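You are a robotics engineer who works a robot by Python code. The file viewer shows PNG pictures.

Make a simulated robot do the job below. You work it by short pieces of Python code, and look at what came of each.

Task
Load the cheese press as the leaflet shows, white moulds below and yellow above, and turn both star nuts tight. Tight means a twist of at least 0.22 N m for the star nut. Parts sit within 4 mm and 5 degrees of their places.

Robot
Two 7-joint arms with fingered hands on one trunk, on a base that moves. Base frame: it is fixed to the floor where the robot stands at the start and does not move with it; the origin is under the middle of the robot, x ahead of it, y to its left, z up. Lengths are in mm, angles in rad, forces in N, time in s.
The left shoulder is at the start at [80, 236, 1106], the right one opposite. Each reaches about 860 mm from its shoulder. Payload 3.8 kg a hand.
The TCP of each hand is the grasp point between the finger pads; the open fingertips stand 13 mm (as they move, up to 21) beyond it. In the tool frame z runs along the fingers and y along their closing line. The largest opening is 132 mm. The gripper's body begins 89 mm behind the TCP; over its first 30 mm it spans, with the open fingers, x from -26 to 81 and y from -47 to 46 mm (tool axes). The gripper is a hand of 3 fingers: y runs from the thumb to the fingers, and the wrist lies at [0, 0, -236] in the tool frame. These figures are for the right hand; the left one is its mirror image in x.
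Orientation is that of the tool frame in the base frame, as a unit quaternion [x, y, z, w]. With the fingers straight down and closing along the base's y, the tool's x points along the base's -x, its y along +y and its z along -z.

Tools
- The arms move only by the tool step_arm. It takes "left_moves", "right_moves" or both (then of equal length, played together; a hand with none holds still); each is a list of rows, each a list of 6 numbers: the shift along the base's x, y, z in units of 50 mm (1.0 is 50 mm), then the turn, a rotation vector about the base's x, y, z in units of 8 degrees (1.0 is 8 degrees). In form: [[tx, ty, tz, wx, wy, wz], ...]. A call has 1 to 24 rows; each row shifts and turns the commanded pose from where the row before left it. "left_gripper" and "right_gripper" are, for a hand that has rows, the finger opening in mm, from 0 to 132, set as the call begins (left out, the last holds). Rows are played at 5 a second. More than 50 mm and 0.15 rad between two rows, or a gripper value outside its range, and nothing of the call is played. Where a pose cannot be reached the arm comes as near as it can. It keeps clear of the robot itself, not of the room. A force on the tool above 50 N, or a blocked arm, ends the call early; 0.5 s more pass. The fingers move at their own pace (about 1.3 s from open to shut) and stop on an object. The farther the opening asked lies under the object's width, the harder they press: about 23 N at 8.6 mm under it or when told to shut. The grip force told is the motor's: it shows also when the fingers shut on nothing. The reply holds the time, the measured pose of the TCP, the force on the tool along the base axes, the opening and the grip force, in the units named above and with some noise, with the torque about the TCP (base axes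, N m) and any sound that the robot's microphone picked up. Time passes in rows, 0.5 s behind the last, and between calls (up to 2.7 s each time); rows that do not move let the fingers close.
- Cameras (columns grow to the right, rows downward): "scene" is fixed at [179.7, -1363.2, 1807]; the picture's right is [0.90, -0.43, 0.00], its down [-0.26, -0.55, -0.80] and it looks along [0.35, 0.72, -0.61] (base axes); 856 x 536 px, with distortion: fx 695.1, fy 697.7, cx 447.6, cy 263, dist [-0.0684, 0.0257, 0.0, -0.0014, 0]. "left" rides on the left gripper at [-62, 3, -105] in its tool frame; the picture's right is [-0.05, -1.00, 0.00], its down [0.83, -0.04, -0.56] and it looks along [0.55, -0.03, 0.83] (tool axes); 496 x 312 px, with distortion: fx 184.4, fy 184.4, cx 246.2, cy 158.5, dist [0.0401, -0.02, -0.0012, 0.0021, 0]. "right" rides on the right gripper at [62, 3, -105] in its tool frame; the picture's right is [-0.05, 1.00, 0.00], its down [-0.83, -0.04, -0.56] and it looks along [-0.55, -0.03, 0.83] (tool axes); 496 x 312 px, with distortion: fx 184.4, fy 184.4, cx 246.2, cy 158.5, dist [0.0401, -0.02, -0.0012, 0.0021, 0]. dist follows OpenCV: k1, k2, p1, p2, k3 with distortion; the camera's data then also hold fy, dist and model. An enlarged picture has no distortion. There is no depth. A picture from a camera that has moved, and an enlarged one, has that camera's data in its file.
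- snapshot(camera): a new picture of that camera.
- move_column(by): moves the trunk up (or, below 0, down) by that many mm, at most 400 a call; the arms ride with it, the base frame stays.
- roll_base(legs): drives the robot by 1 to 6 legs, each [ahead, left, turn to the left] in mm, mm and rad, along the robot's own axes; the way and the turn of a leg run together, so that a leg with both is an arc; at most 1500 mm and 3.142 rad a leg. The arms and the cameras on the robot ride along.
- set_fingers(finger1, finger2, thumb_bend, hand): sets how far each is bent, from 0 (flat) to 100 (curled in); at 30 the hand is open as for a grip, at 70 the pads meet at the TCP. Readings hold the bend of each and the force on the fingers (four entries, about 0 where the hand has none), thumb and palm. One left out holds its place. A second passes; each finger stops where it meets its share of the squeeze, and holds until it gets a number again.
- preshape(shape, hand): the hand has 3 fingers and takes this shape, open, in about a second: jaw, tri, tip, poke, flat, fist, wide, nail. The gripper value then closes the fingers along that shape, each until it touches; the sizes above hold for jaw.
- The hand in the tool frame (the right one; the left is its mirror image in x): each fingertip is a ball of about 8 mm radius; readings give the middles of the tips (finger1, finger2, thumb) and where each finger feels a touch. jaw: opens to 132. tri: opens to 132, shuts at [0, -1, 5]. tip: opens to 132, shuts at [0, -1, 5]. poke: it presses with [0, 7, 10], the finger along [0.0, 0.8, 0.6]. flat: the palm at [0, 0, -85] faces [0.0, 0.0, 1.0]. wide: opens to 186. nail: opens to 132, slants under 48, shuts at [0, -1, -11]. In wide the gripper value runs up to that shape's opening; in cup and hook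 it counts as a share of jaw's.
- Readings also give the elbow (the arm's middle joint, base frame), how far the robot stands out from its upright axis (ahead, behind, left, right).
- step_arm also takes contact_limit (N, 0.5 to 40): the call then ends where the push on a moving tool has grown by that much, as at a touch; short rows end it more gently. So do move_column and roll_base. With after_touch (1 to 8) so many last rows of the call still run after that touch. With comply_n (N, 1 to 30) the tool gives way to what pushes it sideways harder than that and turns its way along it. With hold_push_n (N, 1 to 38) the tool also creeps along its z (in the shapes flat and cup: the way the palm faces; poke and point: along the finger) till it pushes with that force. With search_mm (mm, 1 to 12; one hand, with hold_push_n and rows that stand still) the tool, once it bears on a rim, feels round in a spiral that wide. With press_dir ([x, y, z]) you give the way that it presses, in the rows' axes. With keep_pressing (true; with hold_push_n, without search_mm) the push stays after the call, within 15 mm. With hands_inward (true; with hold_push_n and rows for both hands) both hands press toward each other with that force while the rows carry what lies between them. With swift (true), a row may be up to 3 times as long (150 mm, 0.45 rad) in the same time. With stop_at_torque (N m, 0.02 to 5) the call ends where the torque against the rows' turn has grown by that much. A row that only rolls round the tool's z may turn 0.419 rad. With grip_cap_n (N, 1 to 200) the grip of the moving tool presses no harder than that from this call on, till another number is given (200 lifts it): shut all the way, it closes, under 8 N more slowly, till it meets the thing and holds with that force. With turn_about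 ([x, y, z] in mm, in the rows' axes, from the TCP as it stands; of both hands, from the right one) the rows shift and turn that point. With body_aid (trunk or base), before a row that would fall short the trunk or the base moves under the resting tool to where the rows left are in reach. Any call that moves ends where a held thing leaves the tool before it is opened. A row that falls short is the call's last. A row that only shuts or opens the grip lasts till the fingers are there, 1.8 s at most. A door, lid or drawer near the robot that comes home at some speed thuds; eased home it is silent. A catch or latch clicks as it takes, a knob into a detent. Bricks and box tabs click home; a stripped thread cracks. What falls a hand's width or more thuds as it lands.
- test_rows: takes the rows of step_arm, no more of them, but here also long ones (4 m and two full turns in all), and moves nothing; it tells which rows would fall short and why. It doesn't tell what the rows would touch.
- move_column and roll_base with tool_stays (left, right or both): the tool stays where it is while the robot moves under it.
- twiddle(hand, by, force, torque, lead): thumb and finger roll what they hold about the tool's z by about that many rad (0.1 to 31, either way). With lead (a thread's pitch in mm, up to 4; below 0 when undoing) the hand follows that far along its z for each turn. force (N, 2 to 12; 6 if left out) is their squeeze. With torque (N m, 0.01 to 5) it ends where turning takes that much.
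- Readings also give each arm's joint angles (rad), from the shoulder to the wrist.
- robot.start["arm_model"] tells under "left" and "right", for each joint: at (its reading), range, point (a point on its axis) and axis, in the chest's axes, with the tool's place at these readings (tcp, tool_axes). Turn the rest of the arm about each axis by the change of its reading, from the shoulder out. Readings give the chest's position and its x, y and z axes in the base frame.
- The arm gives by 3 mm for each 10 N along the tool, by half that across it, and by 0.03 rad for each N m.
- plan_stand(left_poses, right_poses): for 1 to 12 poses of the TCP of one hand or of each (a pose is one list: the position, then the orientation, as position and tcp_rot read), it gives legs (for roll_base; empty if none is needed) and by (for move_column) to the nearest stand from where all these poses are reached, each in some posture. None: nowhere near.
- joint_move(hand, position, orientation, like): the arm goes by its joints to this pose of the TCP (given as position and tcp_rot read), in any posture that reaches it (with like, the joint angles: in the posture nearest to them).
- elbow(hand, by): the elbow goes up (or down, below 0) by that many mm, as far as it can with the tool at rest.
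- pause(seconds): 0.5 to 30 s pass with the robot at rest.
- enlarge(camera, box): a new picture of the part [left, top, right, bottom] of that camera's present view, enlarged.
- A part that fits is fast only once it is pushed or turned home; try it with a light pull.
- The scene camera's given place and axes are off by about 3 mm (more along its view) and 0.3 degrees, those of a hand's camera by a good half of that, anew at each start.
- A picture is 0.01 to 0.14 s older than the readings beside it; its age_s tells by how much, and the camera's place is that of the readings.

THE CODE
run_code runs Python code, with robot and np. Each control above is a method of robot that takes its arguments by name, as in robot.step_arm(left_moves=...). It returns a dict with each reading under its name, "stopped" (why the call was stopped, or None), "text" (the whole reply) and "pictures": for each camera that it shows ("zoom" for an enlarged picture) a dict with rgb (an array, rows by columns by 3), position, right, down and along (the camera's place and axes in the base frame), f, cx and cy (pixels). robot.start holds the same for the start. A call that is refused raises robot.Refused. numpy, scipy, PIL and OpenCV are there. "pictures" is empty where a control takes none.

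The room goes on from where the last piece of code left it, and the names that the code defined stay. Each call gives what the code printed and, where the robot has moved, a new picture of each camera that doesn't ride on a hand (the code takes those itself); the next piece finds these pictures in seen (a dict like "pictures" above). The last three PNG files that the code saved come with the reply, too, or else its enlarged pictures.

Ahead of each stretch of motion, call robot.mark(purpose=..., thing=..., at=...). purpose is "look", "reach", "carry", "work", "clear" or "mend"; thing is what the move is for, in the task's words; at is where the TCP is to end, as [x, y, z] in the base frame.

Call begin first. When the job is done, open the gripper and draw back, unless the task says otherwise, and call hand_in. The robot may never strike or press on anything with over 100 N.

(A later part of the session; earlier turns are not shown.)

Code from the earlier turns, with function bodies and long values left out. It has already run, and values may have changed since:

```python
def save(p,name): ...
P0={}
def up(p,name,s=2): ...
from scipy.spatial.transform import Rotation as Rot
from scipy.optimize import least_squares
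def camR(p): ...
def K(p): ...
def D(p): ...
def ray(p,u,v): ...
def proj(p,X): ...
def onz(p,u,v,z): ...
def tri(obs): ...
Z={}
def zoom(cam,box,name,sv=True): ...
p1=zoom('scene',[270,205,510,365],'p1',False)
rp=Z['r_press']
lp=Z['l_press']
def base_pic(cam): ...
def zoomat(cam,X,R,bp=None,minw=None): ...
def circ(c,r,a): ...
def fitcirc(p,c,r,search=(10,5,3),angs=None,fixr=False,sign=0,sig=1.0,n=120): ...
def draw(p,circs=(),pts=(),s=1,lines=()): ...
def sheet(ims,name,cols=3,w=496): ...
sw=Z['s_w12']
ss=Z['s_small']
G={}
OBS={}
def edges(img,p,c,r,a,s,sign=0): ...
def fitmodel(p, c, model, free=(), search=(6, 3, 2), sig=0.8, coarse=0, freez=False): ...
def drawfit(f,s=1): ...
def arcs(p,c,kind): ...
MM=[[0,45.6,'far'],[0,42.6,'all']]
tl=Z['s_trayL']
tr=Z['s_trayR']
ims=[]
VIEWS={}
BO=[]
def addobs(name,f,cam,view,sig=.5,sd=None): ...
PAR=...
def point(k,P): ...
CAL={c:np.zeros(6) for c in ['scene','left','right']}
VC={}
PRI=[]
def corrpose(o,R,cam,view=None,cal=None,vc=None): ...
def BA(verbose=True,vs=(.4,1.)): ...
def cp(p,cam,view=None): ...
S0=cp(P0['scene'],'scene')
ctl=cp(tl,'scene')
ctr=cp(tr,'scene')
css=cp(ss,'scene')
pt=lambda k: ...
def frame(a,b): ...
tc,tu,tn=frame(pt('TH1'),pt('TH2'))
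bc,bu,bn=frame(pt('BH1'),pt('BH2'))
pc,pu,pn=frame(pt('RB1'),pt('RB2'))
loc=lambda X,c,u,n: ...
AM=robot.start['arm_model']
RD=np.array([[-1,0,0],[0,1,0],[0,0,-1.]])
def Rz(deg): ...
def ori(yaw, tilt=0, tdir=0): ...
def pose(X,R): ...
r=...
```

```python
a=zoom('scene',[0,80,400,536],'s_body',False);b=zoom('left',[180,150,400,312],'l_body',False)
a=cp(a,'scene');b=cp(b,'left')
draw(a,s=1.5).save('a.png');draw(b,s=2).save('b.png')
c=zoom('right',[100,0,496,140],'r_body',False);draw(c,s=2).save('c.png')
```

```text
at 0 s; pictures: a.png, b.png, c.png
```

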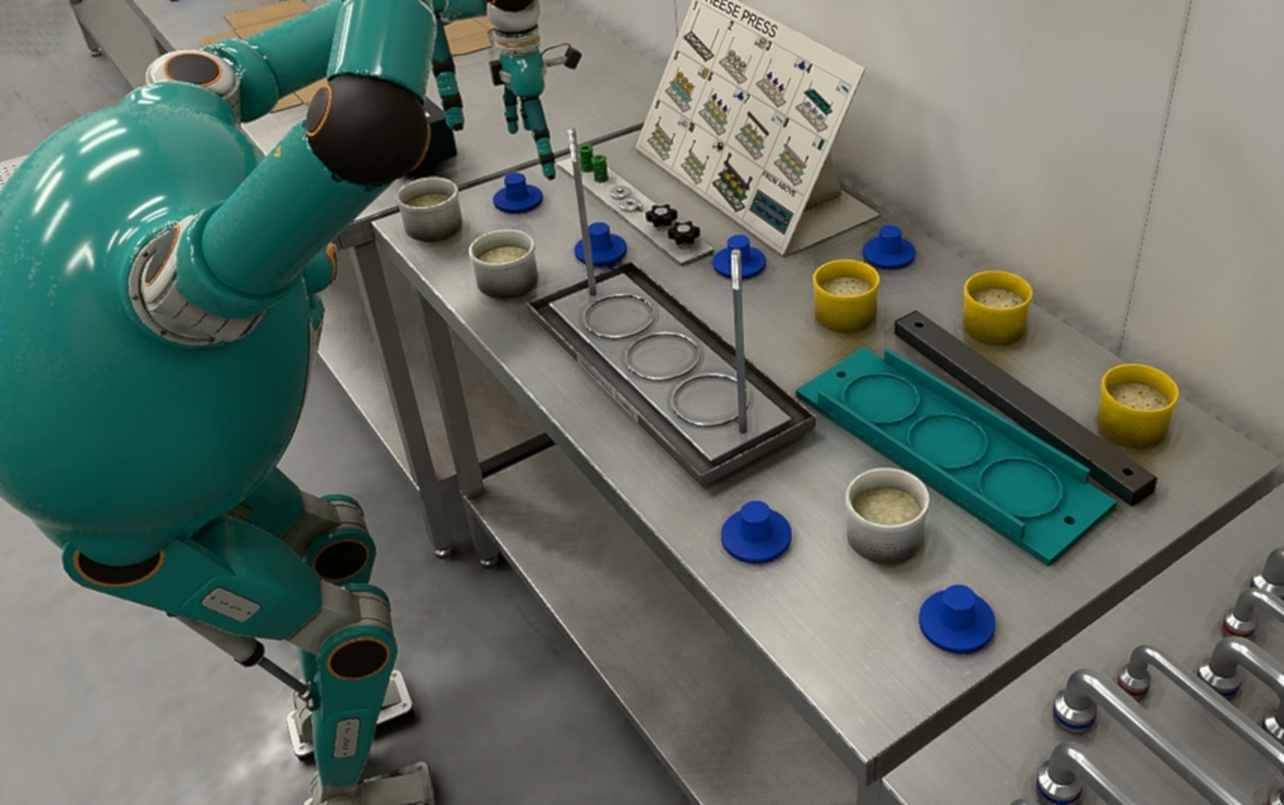

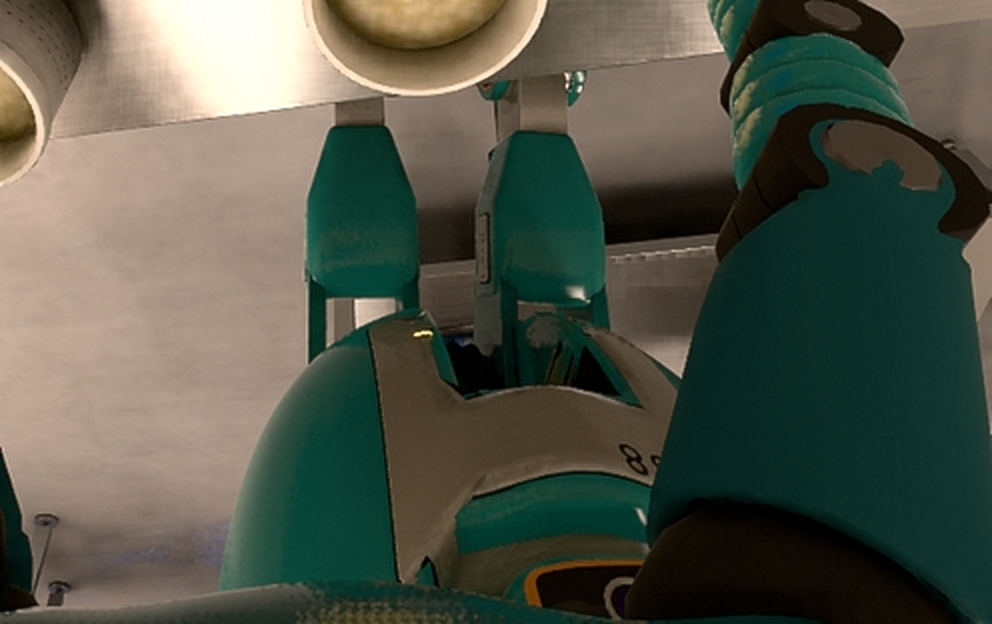

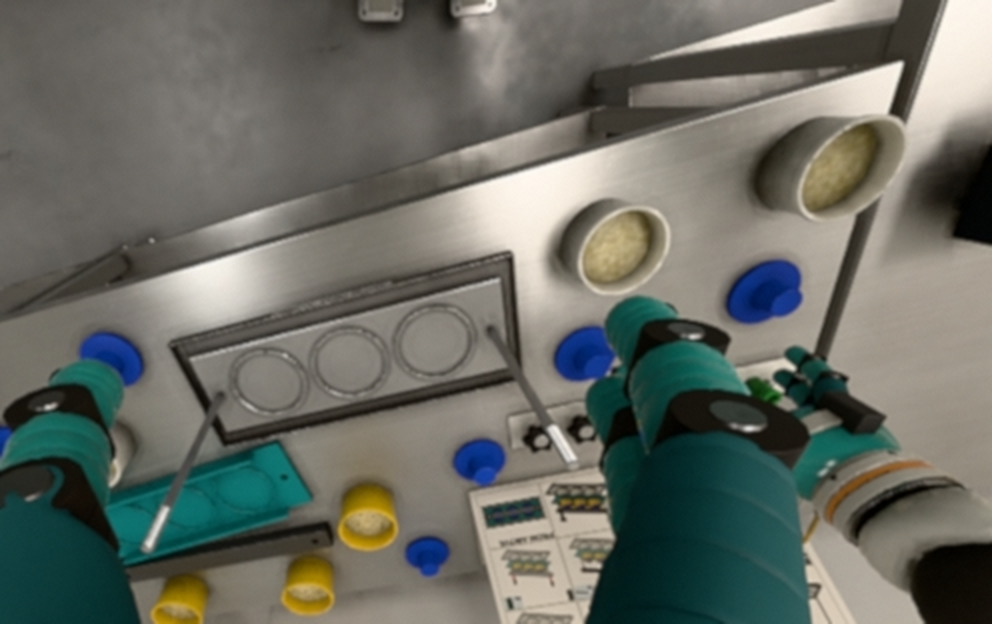

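```python
def ony(p,u,v,y):
    o,d=ray(p,u,v);return o+d*(y-o[1])/d[1]
cc=cp(c,'right')
print('toes',onz(cc,190,10,20),onz(cc,236,7,20))
print('knee disc',[ony(a,358/1.5,657/1.5,y) for y in(-90,-110,-130)])
print('knee front',[ony(a,395/1.5,660/1.5,y) for y in(-60,-80)])
for uv in [(338,265),(322,320),(300,410),(265,475),(215,520),(255,160),(180,85)]: print('torso',uv,ony(a,uv[0]/1.5,uv[1]/1.5,0))
print('shelf',tri([(a,468/1.5,498/1.5),(cc,592/2,115/2)]),'leg foot',onz(a,487/1.5,565/1.5,5))
print('shelf edge',[onz(a,u/1.5,v/1.5,z) for z in(150,200,250) for u,v in[(468,498),(700,790)]])
st=robot.start
def chest(r): return np.array(r['chest position'],float),np.array(r['chest axes'],float).T
def fk(h,q,ch):
    m=AM[h];R=np.eye(3);t=np.zeros(3);pts=[];axs=[]
    for i in range(7):
        p=np.array(m['point'][i]);ax=np.array(m['axis'][i]);ax=ax/np.linalg.norm(ax)
        pts.append(R@p+t);axs.append(R@ax)
        Ri=Rot.from_rotvec(ax*(q[i]-m['at'][i])).as_matrix()
        t=t+R@(p-Ri@p);R=R@Ri
    X=R@np.array(m['tcp'])+t;Rt=R@np.array(m['tool_axes']).T
    c,C=ch
    return C@X+c,C@Rt,np.array(pts)@C.T+c,np.array(axs)@C.T
for h in('left','right'):
    X,R,pts,axs=fk(h,st[h+'_joint angles'],chest(st));print(h,X,st[h+'_position']);print(pts)
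S0=cp(P0['scene'],'scene')
X,R,pts,axs=fk('right',st['right_joint angles'],chest(st))
print(proj(a,pts)*1.5,np.linalg.norm(pts-a['position'],axis=1),a['f']*1.5)
X,R,pts,axs=fk('left',st['left_joint angles'],chest(st))
print(proj(a,pts)*1.5,np.linalg.norm(pts-a['position'],axis=1))
d=zoom('scene',[215,30,345,190],'s_hand',False);draw(cp(d,'scene'),pts=list(pts[3:])+[X]+[X+R@np.array(t) for t in st['left_fingertips']],s=1.6).save('a.png')
e=zoom('right',[390,110,496,280],'r_hand',False);draw(cp(e,'right'),pts=list(pts[3:])+[X]+[X+R@np.array(t) for t in st['left_fingertips']],s=2.5).save('b.png')
```

```text
toes [ 106.27 -103.91   20.  ] [106.43 100.2   20.  ]
knee disc [array([ 66.88, -90.  , 358.95]), array([  68.66, -110.  ,  381.69]), array([  70.43, -130.  ,  404.43])]
knee front [array([111.71, -60.  , 290.38]), array([112.75, -80.  , 313.66])]
torso (338, 265) [189.78   0.   962.04]
torso (322, 320) [153.11   0.   887.99]
torso (300, 410) [ 94.4    0.   757.82]
torso (265, 475) [ 26.88   0.   666.9 ]
torso (215, 520) [-50.78   0.   615.22]
torso (255, 160) [ 134.59    0.   1124.95]
torso (180, 85) [  85.25    0.   1229.68]
shelf (array([302.09, 335.23, 194.44]), [2.7, 2.7]) leg foot [304.73 336.37   5.  ]
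shelf edge [array([302.73, 382.25, 150.  ]), array([ 476.9, -381.1,  150. ]), array([299.02, 329.57, 200.  ]), array([ 467.93, -410.74,  200.  ]), array([295.31, 276.89, 250.  ]), array([ 458.96, -440.38,  250.  ])]
left [485.93 148.61 987.98] [484.8, 147.1, 986.5]
[[  52.8   174.7  1093.32]
 [  80.46  236.5  1106.47]
 [ 159.89  291.86 1106.51]
 [ 360.74  398.2  1117.25]
 [ 419.29  325.95 1153.19]
 [ 485.68  148.5  1224.29]
 [ 485.75  148.53 1169.31]]
right [ 333.3  -166.32 1248.61] [333.2, -167.2, 1249.8]
[[  52.8  -173.1  1093.32]
 [  74.38 -230.4  1125.11]
 [ 121.09 -291.04 1184.36]
 [ 240.14 -409.36 1338.1 ]
 [ 280.58 -341.55 1398.94]
 [ 333.39 -166.14 1485.01]
 [ 333.39 -166.2  1430.03]]
[[ 197.58  278.13]
 [ 215.05  276.34]
 [ 254.42  245.63]
 [ 369.67  126.91]
 [ 388.89   18.81]
 [ 392.5  -148.02]
 [ 404.53  -88.4 ]] [1392.97 1325.87 1240.71 1064.08 1104.27 1248.67 1263.88] 1196.5500000000002
[[178.24 134.  ]
 [195.43  99.7 ]
 [256.15  70.97]
 [391.99   9.19]
 [438.36  -4.1 ]
 [509.31 -17.99]
 [515.59  22.38]] [1699.7  1748.71 1796.83 1899.8  1826.57 1648.28 1668.53]
at 0 s; pictures: a.png, b.png
```

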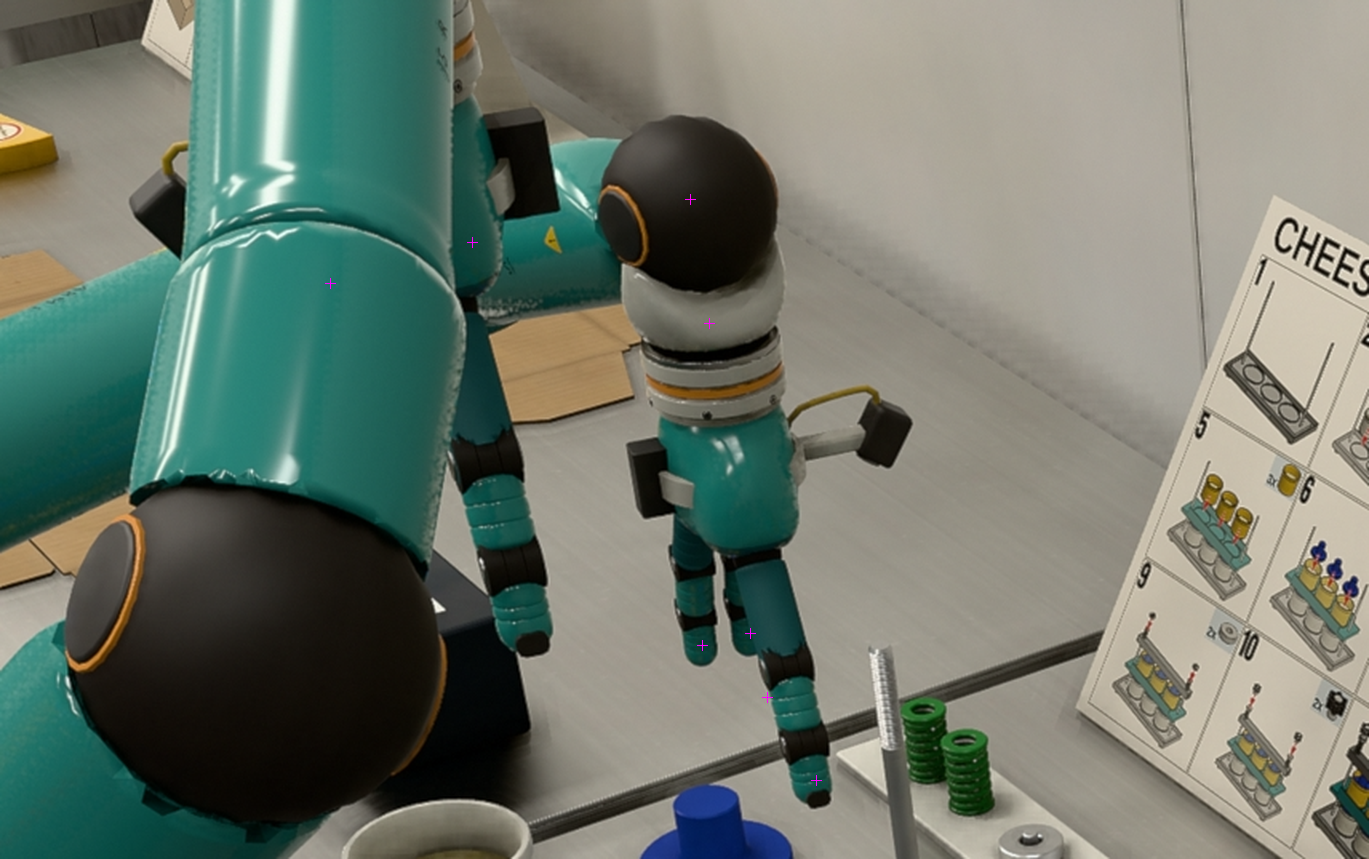

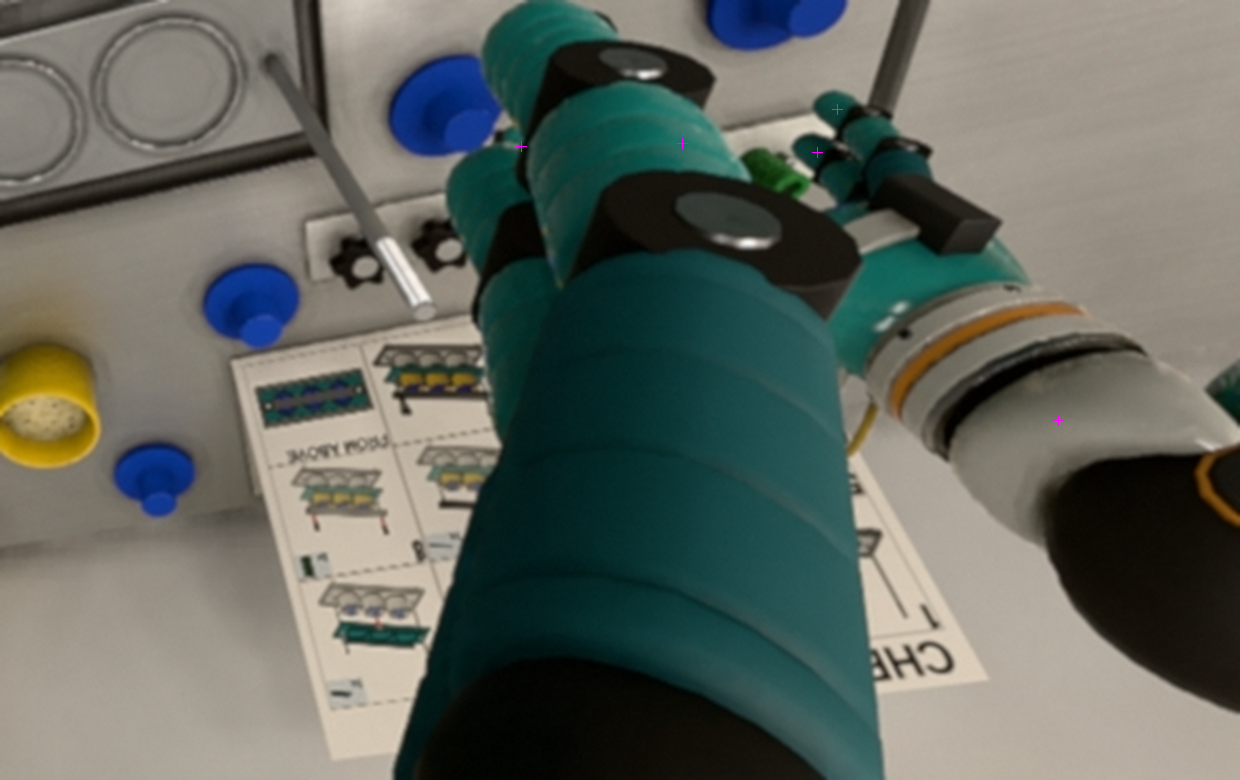

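```python
print(robot.test_rows(left_moves=[[-1.5,-.76,-2.9,0,0,0]]))
print(robot.test_rows(right_moves=[[6.6,-8,-8,0,0,0]]))
print(robot.test_rows(right_moves=[[4.6,-2.5,-7.5,0,0,0]]))
print([m for m in dir(robot) if not m.startswith('_')])
```

```text
{'stopped': None, 'text': 'every row is in reach\nleft fingertips at the last pose, as now bent (base frame): [[422.0, 183.0, 837.0], [398.0, 183.0, 837.0], [410.0, 34.0, 838.0]]', 'every row is in reach': '', 'left fingertips at the last pose, as now bent (base frame)': [[422.0, 183.0, 837.0], [398.0, 183.0, 837.0], [410.0, 34.0, 838.0]], 'pictures': {}}
{'stopped': None, 'text': 'right hand would fall short: row 1 (row 1: the arm is stretched; short by 65.0 mm and 0.0 rad; no clear posture reaches the last pose from here; it does with the base 71.0 mm ahead and -71.0 to the left; it does with the tool turned by [0.0, -0.524, 0.0] rad about the base axes; with body_aid the robot looks for a place from which the rows are in reach)\nright fingertips at the last pose, as now bent (base frame): [[650.0, -493.0, 843.0], [674.0, -493.0, 843.0], [662.0, -642.0, 844.0]]', 'right hand would fall short': 'row 1 (row 1: the arm is stretched; short by 65.0 mm and 0.0 rad; no clear posture reaches the last pose from here; it does with the base 71.0 mm ahead and -71.0 to the left; it does with the tool turned by [0.0, -0.524, 0.0] rad about the base axes; with body_aid the robot looks for a place from which the rows are in reach)', 'right fingertips at the last pose, as now bent (base frame)': [[650.0, -493.0, 843.0], [674.0, -493.0, 843.0], [662.0, -642.0, 844.0]], 'pictures': {}}
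{'stopped': None, 'text': 'every row is in reach\nright fingertips at the last pose, as now bent (base frame): [[550.0, -218.0, 868.0], [574.0, -218.0, 868.0], [562.0, -367.0, 869.0]]', 'every row is in reach': '', 'right fingertips at the last pose, as now bent (base frame)': [[550.0, -218.0, 868.0], [574.0, -218.0, 868.0], [562.0, -367.0, 869.0]], 'pictures': {}}
['Refused', 'start']
at 0 s; pictures: scene
```

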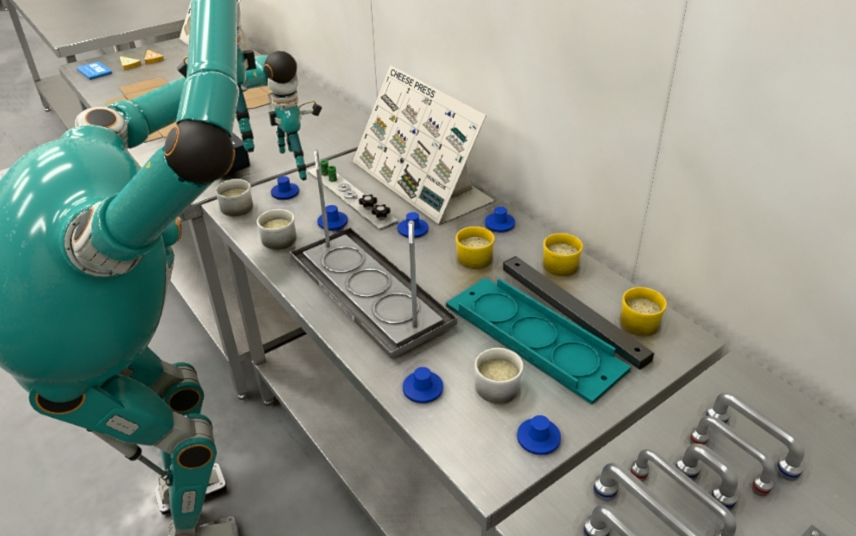

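```python
TH=12.235; N=Rz(TH)@np.array([1.,0,0]); U=Rz(TH)@np.array([0,-1.,0]); UP=np.array([0,0,1.])
def T(d,s,z=0): return N*d+U*s+UP*z
def ds(X): return np.array([X@N,X@U,X[2]])
def O(psi,tilt=0,tdir=0): return ori(TH+psi,tilt,TH+tdir)
C0=chest(st)
def stand(d,s,phi,dz=0):
    R=Rz(TH+phi);return T(d,s,dz)+R@C0[0],R@C0[1]
def _rv(ax,a):
    x,y,z=ax;c,s=np.cos(a),np.sin(a);k=1-c
    return np.array([[c+x*x*k,x*y*k-z*s,x*z*k+y*s],[y*x*k+z*s,c+y*y*k,y*z*k-x*s],[z*x*k-y*s,z*y*k+x*s,c+z*z*k]])
AMN={h:dict(p=np.array(m['point']),a=np.array(m['axis'])/np.linalg.norm(m['axis'],axis=1)[:,None],at=np.array(m['at']),tcp=np.array(m['tcp']),R=Rot.from_matrix(np.array(m['tool_axes']).T).as_matrix(),rg=np.array(m['range'])) for h,m in AM.items()}
def fk(h,q,ch):
    m=AMN[h];R=np.eye(3);t=np.zeros(3);pts=np.zeros((7,3));axs=np.zeros((7,3))
    for i in range(7):
        p=m['p'][i];pts[i]=R@p+t;axs[i]=R@m['a'][i]
        Ri=_rv(m['a'][i],q[i]-m['at'][i]);t=t+R@(p-Ri@p);R=R@Ri
    c,C=ch
    return C@(R@m['tcp']+t)+c,C@R@m['R'],pts@C.T+c,axs@C.T
def jac(X,pts,axs): return np.vstack([np.cross(axs,X-pts).T/300,axs.T])
def ik(h,X,R,q,ch,ez=None,it=40):
    q=np.array(q,float);rg=AMN[h]['rg']
    for _ in range(it):
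        x,r,pts,axs=fk(h,q,ch);e=np.r_[(X-x)/300,Rot.from_matrix(R@r.T).as_rotvec()];J=jac(x,pts,axs)
        if ez is not None:
            Je=np.zeros(7);Je[:3]=np.cross(axs[:3],pts[3]-pts[:3])[:,2]/300;J=np.vstack([J,.1*Je]);e=np.r_[e,.1*(ez-pts[3,2])/300]
        fr=np.ones(7)
        for k in range(2):
            Jf=J*fr;dq=Jf.T@np.linalg.solve(Jf@Jf.T+1e-4*np.eye(len(e)),e)
            hit=((q>=rg[:,1]-1e-6)&(dq>0))|((q<=rg[:,0]+1e-6)&(dq<0))
            if not hit.any():break
            fr[hit]=0
        dq*=min(1,.3/max(np.abs(dq).max(),1e-9));q=np.clip(q+dq,rg[:,0],rg[:,1])
        if np.abs(dq).max()<2e-4:break
    x,r,pts,axs=fk(h,q,ch)
    return q,np.linalg.norm(X-x)+300*np.linalg.norm(Rot.from_matrix(R@r.T).as_rotvec()),pts
def spheres(h,X,R,pts=None,gap=100):
    sg=1 if h=='right' else -1;S=[]
    def cap(a,b,r1,r2,nm,n=6):
        for t in np.linspace(0,1,n):S.append((np.array(a)*(1-t)+np.array(b)*t,r1+(r2-r1)*t,nm))
    tl=lambda x,y,z:X+R@np.array([sg*x,y,z])
    if pts is not None:
        cap(pts[1],pts[3],55,55,'upper',14);cap(pts[3],pts[5],50,41,'fore',18)
    cap(tl(0,0,-236),tl(0,0,-140),41,35,'wrist',8)
    for y in(-20,0,20):cap(tl(0,y,-140),tl(0,y,-110),28,28,'body',3)
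    cap(tl(30,3,-120),tl(68,3,-112),12,20,'cam',4);cap(tl(-38,0,-105),tl(-38,0,-135),16,16,'box',3)
    g=gap/2+8
    for x,s in[(12,1),(-12,1),(0,-1)]:
        cap(tl(x,s*33,-89),tl(x,s*(.55*g+26),-38),14,13,'prox',5);cap(tl(x,s*(.55*g+26),-38),tl(x,s*g,5),12,8,'dist',6)
    return np.array([s[0] for s in S]),np.array([s[1] for s in S]),[s[2] for s in S]
def segd(P,a,b):
    d=b-a;t=np.clip((P-a)@d/(d@d),0,1);return np.linalg.norm(P-a-t[:,None]*d,axis=1)
def rodclear(P,r,nm):
    best=(1e9,'')
    for i in'12':
        c=segd(P,pt('RB'+i),pt('RT'+i))-r-5;k=c.argmin()
        if c[k]<best[0]:best=(round(float(c[k])),nm[k]+i)
    return best
QS={h:np.array(st[h+'_joint angles']) for h in('left','right')}
def scan(h,X,R,ch,ezs=(-100,-50,0,50,100,150,200),gap=105):
    out=[];q=QS['left'].copy()
    if h=='right': q=np.array([1.765,1.0,-.84,1.8,1.48,-1.93,0])
    for dz in ezs:
        qq,e,pts=ik(h,X,R,q,ch,ez=ch[0][2]+dz,it=80)
        if e<3: out.append((int(pts[3,2]),)+rodclear(*spheres(h,X,R,pts,gap)));q=qq
    return out
for sd in [(100,300,0,0),(100,300,0,80),(160,320,8,80)]:
    ch=stand(*sd);print(sd)
    for h in('left','right'):
        for k in('R1','R2','R3'):
            psi={'left':{'R1':-90,'R2':-90,'R3':60},'right':{'R1':60,'R2':-90,'R3':-90}}[h][k]
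            print(' ',h,k,scan(h,pt(k)+[0,0,40],O(psi),ch))
```

```text
(100, 300, 0, 0)
  left R1 [(1001, -37, 'fore1'), (1051, -38, 'fore1'), (1101, -29, 'fore1'), (1151, -18, 'fore1'), (1201, -6, 'fore1'), (1251, 3, 'fore1'), (1301, 11, 'box1')]
  left R2 [(1001, -48, 'fore1'), (1051, -44, 'fore1'), (1101, -34, 'fore1'), (1151, -6, 'fore1'), (1201, 24, 'fore1'), (1251, 54, 'fore1'), (1301, 84, 'fore1')]
  left R3 [(1001, -47, 'upper1'), (1051, -52, 'upper1'), (1101, -39, 'upper1'), (1151, 3, 'upper1'), (1201, 21, 'box2'), (1251, 21, 'box2'), (1301, 21, 'box2')]
  right R1 [(1001, -46, 'upper2'), (1051, -53, 'upper2'), (1101, -40, 'upper2'), (1151, 3, 'upper2'), (1201, 21, 'box1'), (1251, 21, 'box1'), (1301, 21, 'box1')]
  right R2 [(1001, -48, 'fore2'), (1051, -44, 'fore2'), (1101, -34, 'fore2'), (1151, -6, 'fore2'), (1201, 24, 'fore2'), (1251, 54, 'fore2'), (1301, 84, 'fore2')]
  right R3 [(1001, -37, 'fore2'), (1051, -38, 'fore2'), (1101, -29, 'fore2'), (1151, -18, 'fore2'), (1201, -6, 'fore2'), (1251, 3, 'fore2'), (1301, 11, 'box2')]
(100, 300, 0, 80)
  left R1 [(1081, -31, 'fore1'), (1131, -22, 'fore1'), (1181, -11, 'fore1'), (1231, -1, 'fore1'), (1281, 9, 'fore1'), (1331, 11, 'box1'), (1379, 11, 'box1')]
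  left R2 [(1081, -43, 'fore1'), (1131, -18, 'fore1'), (1181, 12, 'fore1'), (1231, 42, 'fore1'), (1281, 70, 'fore1'), (1331, 87, 'cam2'), (1380, 87, 'cam2')]
  left R3 [(1081, -50, 'upper1'), (1131, -15, 'upper1'), (1181, 21, 'box2'), (1231, 21, 'box2'), (1281, 21, 'box2'), (1331, 21, 'box2'), (1349, 21, 'box2')]
  right R1 [(1081, -50, 'upper2'), (1131, -15, 'upper2'), (1181, 21, 'box1'), (1231, 21, 'box1'), (1281, 21, 'box1'), (1331, 21, 'box1'), (1346, 21, 'box1')]
  right R2 [(1081, -44, 'fore2'), (1131, -18, 'fore2'), (1181, 13, 'fore2'), (1231, 42, 'fore2'), (1281, 70, 'fore2'), (1331, 87, 'cam1'), (1379, 87, 'cam1')]
  right R3 [(1081, -31, 'fore2'), (1131, -22, 'fore2'), (1181, -11, 'fore2'), (1231, -1, 'fore2'), (1281, 9, 'fore2'), (1331, 11, 'box2'), (1380, 11, 'box2')]
(160, 320, 8, 80)
  left R1 [(1081, -33, 'fore1'), (1131, -23, 'fore1'), (1181, -12, 'fore1'), (1231, -2, 'fore1'), (1281, 9, 'fore1'), (1331, 11, 'box1'), (1381, 11, 'box1')]
  left R2 [(1081, -40, 'fore1'), (1131, -14, 'fore1'), (1181, 16, 'fore1'), (1231, 44, 'fore1'), (1281, 72, 'fore1'), (1331, 87, 'cam2'), (1381, 87, 'cam2')]
  left R3 [(1081, -50, 'upper1'), (1131, -10, 'upper1'), (1181, 21, 'box2'), (1231, 21, 'box2'), (1281, 21, 'box2'), (1331, 21, 'box2'), (1362, 21, 'box2')]
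  right R1 [(1081, -35, 'upper2'), (1131, 2, 'upper2'), (1181, 21, 'box1'), (1231, 21, 'box1'), (1281, 21, 'box1'), (1331, 21, 'box1'), (1370, 21, 'box1')]
  right R2 [(1081, 2, 'fore2'), (1131, 18, 'fore2'), (1181, 39, 'fore2'), (1231, 61, 'fore2'), (1281, 83, 'fore2'), (1331, 87, 'cam1'), (1381, 87, 'cam1')]
  right R3 [(1081, -32, 'fore2'), (1131, -20, 'fore2'), (1181, -8, 'fore2'), (1231, 1, 'fore2'), (1281, 11, 'box2'), (1331, 11, 'box2'), (1381, 11, 'box2')]
at 0 s; pictures: none, as the robot has not moved
```

```python
for sd in [(-20,298,0,0),(-20,298,0,80),(20,298,0,80)]:
    ch=stand(*sd);print(sd)
    for h,k,psi in[('left','R2',-90),('left','R3',90),('left','R3',50),('right','R1',90),('right','R1',50),('right','R2',-90),('right','R2',90)]:
        print(' ',h,k,psi,scan(h,pt(k)+[0,0,40],O(psi),ch,ezs=(-200,-150,-100,-50,0,50,100)))
    for h,k in[('left','W1'),('left','W2'),('left','B1'),('left','B2'),('right','W3'),('right','B5'),('right','B6')]:
        print(' ',h,k,scan(h,pt(k)-[0,0,15],O(0),ch,ezs=(-150,-50,50),gap=130))
L0=cp(P0['left'],'left')
for uv in[(850,400),(985,540),(895,610),(960,500)]: print(onz(L0,uv[0]/2,uv[1]/2,0),onz(L0,uv[0]/2,uv[1]/2,800))
```

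```text
(-20, 298, 0, 0)
  left R2 -90 [(990, 31, 'fore1'), (991, 31, 'fore1'), (1001, 27, 'fore1'), (1051, 17, 'fore1'), (1101, 16, 'fore1'), (1151, 29, 'fore1'), (1201, 52, 'fore1')]
  left R3 90 [(996, 11, 'box2'), (997, 11, 'box2'), (1001, 11, 'box2'), (1051, 11, 'box2'), (1101, 11, 'box2'), (1151, 11, 'box2'), (1201, 11, 'box2')]
  left R3 50 [(996, 25, 'wrist2'), (997, 25, 'wrist2'), (1001, 25, 'wrist2'), (1051, 25, 'wrist2'), (1101, 25, 'wrist2'), (1151, 25, 'wrist2'), (1201, 25, 'wrist2')]
  right R1 90 [(996, 11, 'box1'), (997, 11, 'box1'), (1001, 11, 'box1'), (1051, 11, 'box1'), (1101, 11, 'box1'), (1151, 11, 'box1'), (1201, 11, 'box1')]
  right R1 50 [(996, 23, 'prox1'), (997, 23, 'prox1'), (1001, 23, 'prox1'), (1051, 23, 'prox1'), (1101, 23, 'prox1'), (1151, 23, 'prox1'), (1201, 23, 'prox1')]
  right R2 -90 [(990, 31, 'fore2'), (991, 31, 'fore2'), (1001, 27, 'fore2'), (1051, 17, 'fore2'), (1101, 16, 'fore2'), (1151, 29, 'fore2'), (1201, 52, 'fore2')]
  right R2 90 [(990, 31, 'fore2'), (991, 31, 'fore2'), (1001, 27, 'fore2'), (1051, 17, 'fore2'), (1101, 16, 'fore2'), (1151, 29, 'fore2'), (1201, 52, 'fore2')]
  left W1 [(967, 273, 'dist1'), (1051, 273, 'dist1'), (1151, 273, 'dist1')]
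  left W2 [(964, 80, 'prox1'), (1051, 80, 'prox1'), (1151, 80, 'prox1')]
  left B1 [(959, 251, 'dist1'), (1051, 251, 'dist1'), (1151, 251, 'dist1')]
  left B2 [(955, 80, 'prox1'), (1051, 80, 'prox1'), (1151, 80, 'prox1')]
  right W3 [(970, 132, 'dist2'), (1051, 132, 'dist2'), (1151, 132, 'dist2')]
  right B5 [(951, 71, 'prox2'), (1051, 71, 'prox2'), (1151, 71, 'prox2')]
  right B6 [(957, 268, 'dist2'), (1051, 268, 'dist2'), (1151, 268, 'dist2')]
(-20, 298, 0, 80)
  left R2 -90 [(998, 54, 'fore1'), (1031, 39, 'fore1'), (1081, 25, 'fore1'), (1131, 25, 'fore1'), (1181, 38, 'fore1'), (1231, 61, 'fore1'), (1281, 87, 'cam2')]
  left R3 90 [(1031, 11, 'box2'), (1081, 11, 'box2'), (1131, 11, 'box2'), (1181, 11, 'box2'), (1231, 11, 'box2'), (1281, 11, 'box2')]
  left R3 50 [(1031, 25, 'wrist2'), (1081, 25, 'wrist2'), (1131, 25, 'wrist2'), (1181, 25, 'wrist2'), (1231, 25, 'wrist2'), (1281, 25, 'wrist2')]
  right R1 90 [(1006, 11, 'box1'), (1031, 11, 'box1'), (1081, 11, 'box1'), (1131, 11, 'box1'), (1181, 11, 'box1'), (1231, 11, 'box1'), (1281, 11, 'box1')]
  right R1 50 [(1006, 23, 'prox1'), (1031, 23, 'prox1'), (1081, 23, 'prox1'), (1131, 23, 'prox1'), (1181, 23, 'prox1'), (1231, 23, 'prox1'), (1281, 23, 'prox1')]
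  right R2 -90 [(998, 54, 'fore2'), (1031, 39, 'fore2'), (1081, 25, 'fore2'), (1131, 25, 'fore2'), (1181, 39, 'fore2'), (1231, 61, 'fore2'), (1281, 87, 'cam1')]
  right R2 90 [(998, 54, 'fore2'), (1031, 39, 'fore2'), (1081, 25, 'fore2'), (1131, 25, 'fore2'), (1181, 39, 'fore2'), (1231, 61, 'fore2'), (1281, 87, 'cam2')]
  left W1 [(1031, 273, 'dist1'), (1131, 273, 'dist1'), (1231, 273, 'dist1')]
  left W2 [(1031, 80, 'prox1'), (1131, 80, 'prox1'), (1231, 80, 'prox1')]
  left B1 [(1031, 251, 'dist1'), (1131, 251, 'dist1'), (1231, 251, 'dist1')]
  left B2 [(1031, 80, 'prox1'), (1131, 80, 'prox1'), (1231, 80, 'prox1')]
  right W3 [(1031, 132, 'dist2'), (1131, 132, 'dist2'), (1231, 132, 'dist2')]
  right B5 [(1031, 71, 'prox2'), (1131, 71, 'prox2'), (1231, 71, 'prox2')]
  right B6 [(1031, 268, 'dist2'), (1131, 268, 'dist2'), (1231, 268, 'dist2')]
(20, 298, 0, 80)
  left R2 -90 [(996, 29, 'fore1'), (1031, 14, 'fore1'), (1081, 1, 'fore1'), (1131, 4, 'fore1'), (1181, 24, 'fore1'), (1231, 50, 'fore1'), (1281, 79, 'fore1')]
  left R3 90 [(1001, 11, 'box2'), (1031, 11, 'box2'), (1081, 11, 'box2'), (1131, 11, 'box2'), (1181, 11, 'box2'), (1231, 11, 'box2'), (1281, 11, 'box2')]
  left R3 50 [(1001, 25, 'wrist2'), (1031, 25, 'wrist2'), (1081, 25, 'wrist2'), (1131, 25, 'wrist2'), (1181, 25, 'wrist2'), (1231, 25, 'wrist2'), (1281, 25, 'wrist2')]
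  right R1 90 [(1001, 11, 'box1'), (1031, 11, 'box1'), (1081, 11, 'box1'), (1131, 11, 'box1'), (1181, 11, 'box1'), (1231, 11, 'box1'), (1281, 11, 'box1')]
  right R1 50 [(1001, 23, 'prox1'), (1031, 23, 'prox1'), (1081, 23, 'prox1'), (1131, 23, 'prox1'), (1181, 23, 'prox1'), (1231, 23, 'prox1'), (1281, 23, 'prox1')]
  right R2 -90 [(996, 29, 'fore2'), (1031, 14, 'fore2'), (1081, 1, 'fore2'), (1131, 4, 'fore2'), (1181, 24, 'fore2'), (1231, 50, 'fore2'), (1281, 79, 'fore2')]
  right R2 90 [(996, 29, 'fore2'), (1031, 14, 'fore2'), (1081, 1, 'fore2'), (1131, 4, 'fore2'), (1181, 24, 'fore2'), (1231, 50, 'fore2'), (1281, 79, 'fore2')]
  left W1 [(1031, 273, 'dist1'), (1131, 273, 'dist1'), (1231, 273, 'dist1')]
  left W2 [(1031, 80, 'prox1'), (1131, 80, 'prox1'), (1231, 80, 'prox1')]
  left B1 [(1031, 251, 'dist1'), (1131, 251, 'dist1'), (1231, 251, 'dist1')]
  left B2 [(1031, 80, 'prox1'), (1131, 80, 'prox1'), (1231, 80, 'prox1')]
  right W3 [(1031, 132, 'dist2'), (1131, 132, 'dist2'), (1231, 132, 'dist2')]
  right B5 [(1031, 71, 'prox2'), (1131, 71, 'prox2'), (1231, 71, 'prox2')]
  right B6 [(1031, 268, 'dist2'), (1131, 268, 'dist2'), (1231, 268, 'dist2')]
[ -520.72 -1366.72     0.  ] [ 261.26 -254.24  800.  ]
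[-1662.54 -2932.75     0.  ] [ -43.41 -672.1   800.  ]
[-2675.39 -3018.92     0.  ] [-313.66 -695.09  800.  ]
[-1225.61 -2400.77     0.  ] [  73.18 -530.15  800.  ]
at 0 s; pictures: none, as the robot has not moved
```

```python
LAST=dict(st)
def upd(r):
    for k,v in r.items():
        if k not in('pictures',): LAST[k]=v
    return r
def tcp(h): return np.array(LAST[h+'_position'],float),Rot.from_quat(LAST[h+'_tcp_rot']).as_matrix()
def brief(hs=('left','right')):
    print('t',LAST.get('time'),'stopped',LAST.get('stopped'),'base',LAST.get('robot x, y, heading'),'chest',LAST['chest position'])
    for h in hs:
        X,R=tcp(h);x,r,pts,_=fk(h,LAST[h+'_joint angles'],chest(LAST))
        print(h,X,'ds',ds(X),'F',LAST[h+'_contact_force'],'M',LAST[h+'_moment'],'gap',LAST[h+'_finger_gap'],'grip',LAST[h+'_grasp_force'],'\n   q',LAST[h+'_joint angles'],'elbow',ds(np.array(LAST[h+'_elbow'])),'rod',rodclear(*spheres(h,X,R,pts,LAST[h+'_finger_gap'])))
robot.mark(purpose='reach',thing='white mould',at=[float(x) for x in pt('W2')-[0,0,18]])
r=upd(robot.move_column(by=80,tool_stays='both'));print(r['text'])
```

```text
time: 1.9
left_position: [484.6, 148.2, 985.5]
left_tcp_rot: [-0.001, 1.0, 0.0, -0.001]
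left_contact_force: [0.3, -0.2, -0.7]
left_moment: [0.02, -0.01, 0.0]
left_finger_gap: 132.0
left_grasp_force: 0.0
left_shape: jaw
left_bend: [30.0, 30.0, 30.0]
left_finger forces: [0.0, 0.1, 0.1, 0.1, 0.0, 0.0]
left_fingertips: [[-11.6, 74.1, 5.0], [11.9, 73.4, 5.3], [-0.3, -75.7, 4.2]]
left_joint angles: [1.442, 0.864, -1.025, 1.634, -1.62, 1.726, -0.52]
left_elbow: [314.4, 389.2, 1177.1]
right_position: [333.8, -166.8, 1249.2]
right_tcp_rot: [0.0, 1.0, 0.0, -0.002]
right_contact_force: [-0.1, -0.2, -0.2]
right_moment: [0.0, 0.01, -0.01]
right_finger_gap: 131.8
right_grasp_force: 0.1
right_shape: jaw
right_bend: [30.0, 30.0, 30.0]
right_finger forces: [0.0, 0.0, 0.1, 0.1, 0.0, 0.0]
right_fingertips: [[11.9, 73.9, 5.6], [-11.8, 73.8, 5.1], [0.6, -74.3, 4.1]]
right_joint angles: [2.405, 1.251, -1.532, 1.859, 2.321, -1.745, -0.431]
right_elbow: [192.1, -416.8, 1410.3]
trunk travel left (down, up): [-480.0, 2.0]
robot x, y, heading: [-0.4, 2.4, 0.002]
stands out: [572.0, 280.0, 459.0, 490.0]
chest position: [-15.4, 0.3, 1182.5]
chest axes: [[0.9908, 0.0, -0.1351], [0.0, 1.0, 0.0], [0.1351, 0.0, 0.9908]]
at 2 s; pictures: scene
```

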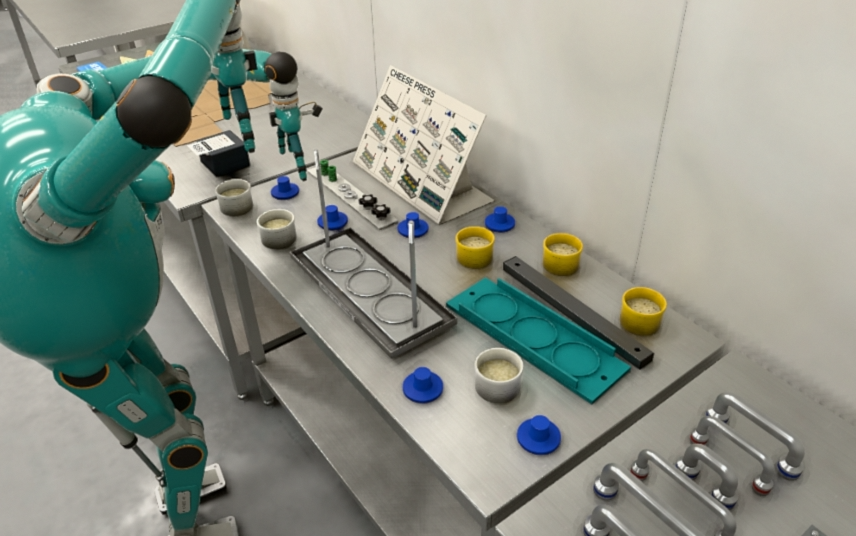

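```python
C0=(np.array([-15.4,0,1182.5]),chest(LAST)[1])
def leg_to(d,s,phi):
    c,C=chest(LAST);hd=np.arctan2(-C[0,1],C[1,1]);x,y,_=LAST['robot x, y, heading']
    th=np.radians(TH+phi)-hd;disp=T(d,s)-[x,y,0]
    v=Rz(np.degrees(-hd-th/2))@disp/np.sinc(th/2/np.pi)
    return [float(v[0]),float(v[1]),float(th)]
leg=leg_to(30,298,0);print(leg)
r=upd(robot.roll_base(legs=[leg],tool_stays='left'));print(r['text']);brief()
print(ds(np.array(LAST['robot x, y, heading'])))
```

```text
[61.84575750728759, -296.0972098852386, 0.2135410339815062]
time: 8.7
left_position: [486.2, 142.5, 987.6]
left_tcp_rot: [-0.001, 1.0, -0.001, 0.0]
left_contact_force: [-0.9, 0.5, -0.4]
left_moment: [0.01, 0.04, 0.03]
left_finger_gap: 132.0
left_grasp_force: 0.1
left_shape: jaw
left_bend: [30.0, 30.0, 30.0]
left_finger forces: [0.1, 0.0, 0.0, 0.0, 0.1, 0.1]
left_fingertips: [[-11.6, 74.1, 5.0], [11.9, 73.4, 5.3], [-0.3, -75.7, 4.2]]
left_joint angles: [1.25, 1.286, -0.932, 1.658, -1.552, 1.665, -1.134]
left_elbow: [207.6, 240.1, 1195.2]
right_position: [453.3, -385.6, 1248.3]
right_tcp_rot: [-0.105, 0.995, 0.001, 0.0]
right_contact_force: [-0.2, -0.3, -0.5]
right_moment: [-0.01, -0.02, 0.0]
right_finger_gap: 131.8
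right_grasp_force: 0.1
right_shape: jaw
right_bend: [30.0, 30.0, 30.0]
right_finger forces: [0.0, 0.0, 0.0, 0.1, 0.1, 0.0]
right_fingertips: [[11.9, 73.9, 5.6], [-11.8, 73.8, 5.1], [0.6, -74.3, 4.1]]
right_joint angles: [2.407, 1.253, -1.531, 1.861, 2.321, -1.745, -0.431]
right_elbow: [367.3, -662.7, 1410.8]
trunk travel left (down, up): [-479.0, 3.0]
robot x, y, heading: [94.0, -292.0, 0.209]
stands out: [564.0, 280.0, 564.0, 490.0]
chest position: [78.9, -293.4, 1181.4]
chest axes: [[0.969, 0.2069, -0.135], [-0.2088, 0.978, 0.0002], [0.1321, 0.028, 0.9908]]
t 8.7 stopped None base [94.0, -292.0, 0.209] chest [78.9, -293.4, 1181.4]
left [486.2 142.5 987.6] ds [505.36 -36.23 987.6 ] F [-0.9, 0.5, -0.4] M [0.01, 0.04, 0.03] gap 132.0 grip 0.1 
   q [1.25, 1.286, -0.932, 1.658, -1.552, 1.665, -1.134] elbow [ 253.77 -190.65 1195.2 ] rod (69, 'dist1')
right [ 453.3 -385.6 1248.3] ds [ 361.29  472.91 1248.3 ] F [-0.2, -0.3, -0.5] M [-0.01, -0.02, 0.0] gap 131.8 grip 0.1 
   q [2.407, 1.253, -1.531, 1.861, 2.321, -1.745, -0.431] elbow [ 218.52  725.49 1410.8 ] rod (196, 'dist2')
[ 29.98 305.29   0.21]
at 9 s; pictures: scene
```

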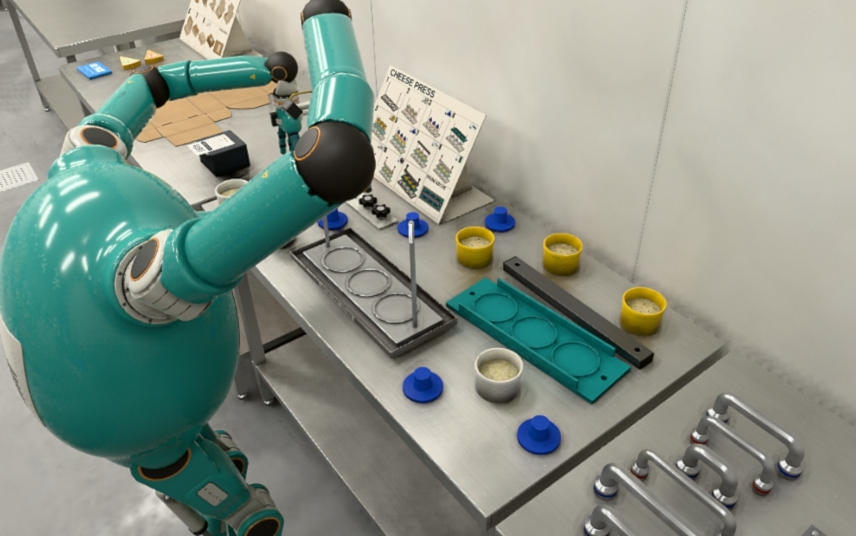

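```python
RING=[[0,49.2,'far'],[-3,49.6,'near'],[0,46.6,'near'],[-3,46.2,'far']]
def model_of(k):
    if k[:2] in('TH','BH'): return [[0,6.5,'all']],22,.4
    if k[:2]=='RT': return [[0,4,'all']],15,.4
    if k[0]=='R': return RING,62,1.0
    if k[0] in'WY': return MM,62,.4
    if k[0]=='B': return [[0,17,'all']],40,.4
    if k[0]=='N': return [[0,9,'all']],30,.4
def look(cam,X,model,R,view=None,coarse=3,bp=None,minw=None,**kw):
    bp=bp or base_pic(cam)
    raw=zoomat(cam,X,R,cp(bp,cam,view),minw=minw);p=cp(raw,cam,view)
    f=fitmodel(p,X,model,coarse=coarse,**dict(dict(search=(3,2)),**kw));f['raw']=raw
    return f
def rawc(f):
    p,raw=f['p'],f['raw'];return dict(p=raw,c=np.array(raw['position'])+camR(raw).T@(camR(p)@(f['c']-p['position'])))
def observe(cam,names,view,coarse=3,name='a.png',qmin=.45,add=True):
    bp=base_pic(cam);ims=[];out={}
    for k in names:
        m,R,sig=model_of(k);uv=proj(cp(bp,cam),pt(k))[0]
        if not(3<uv[0]<bp['rgb'].shape[1]-3 and 3<uv[1]<bp['rgb'].shape[0]-3): print(k,'out');continue
        f=look(cam,pt(k),m,R,None,coarse,bp);out[k]=f
        ok=f['q']>(qmin if m is not RING else .35)
        print(k,cam,'d',f['c']-pt(k),'q',round(f['q'],2),'' if ok else 'SKIP');ims.append(drawfit(f))
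        if ok and add: addobs(k,rawc(f),cam,view,sig)
    if ims: sheet(ims,name,min(4,len(ims)),370 if len(ims)>3 else 496)
    return out
def views(name='v.png',cams=('left','right')):
    sheet([draw(base_pic(c),s=1.5) for c in cams],name,len(cams),744)
views()
o=observe('right',['R1','R2','R3','RT1','RT2','W2','W3','B5','B6','TH1','TH2','BH1','Y1','Y2','B3','B4'],'right1',4,'a.png')
o=observe('left',['W2','B1','B2','R1'],'left1',4,'b.png')
```

```text
R1 right d [ 0.16 -0.47  0.  ] q 0.36 
R2 right d [-0.18 -0.57  0.  ] q 0.42 
R3 right d [0.07 1.52 0.  ] q 0.55 
RT1 right d [0.19 1.96 0.  ] q 0.94 
RT2 right d [-0.18  0.82  0.  ] q 1.0 
W2 right d [0.01 1.75 0.  ] q 0.87 
W3 right d [-1.08  0.59  0.  ] q 0.74 
B5 right d [-0.9   0.23  0.  ] q 0.59 
B6 right d [-0.87  0.27  0.  ] q 0.87 
TH1 right d [-0.19  0.73  0.  ] q 1.0 
TH2 right d [-1.04  0.85  0.  ] q 1.0 
BH1 right d [-0.49  0.69  0.  ] q 1.0 
Y1 right d [-0.29  0.61  0.  ] q 0.69 
Y2 right d [-0.28  0.54  0.  ] q 0.68 
B3 right d [0.1  1.19 0.  ] q 0.64 
B4 right d [0.2  0.91 0.  ] q 1.0 
W2 left d [0.47 0.5  0.  ] q 0.74 
B1 left d [0.16 0.07 0.  ] q 0.94 
B2 left d [0.04 0.3  0.  ] q 0.55 
R1 left d [-0.24  1.11  0.  ] q 0.44
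at 9 s; pictures: v.png, a.png, b.png
```

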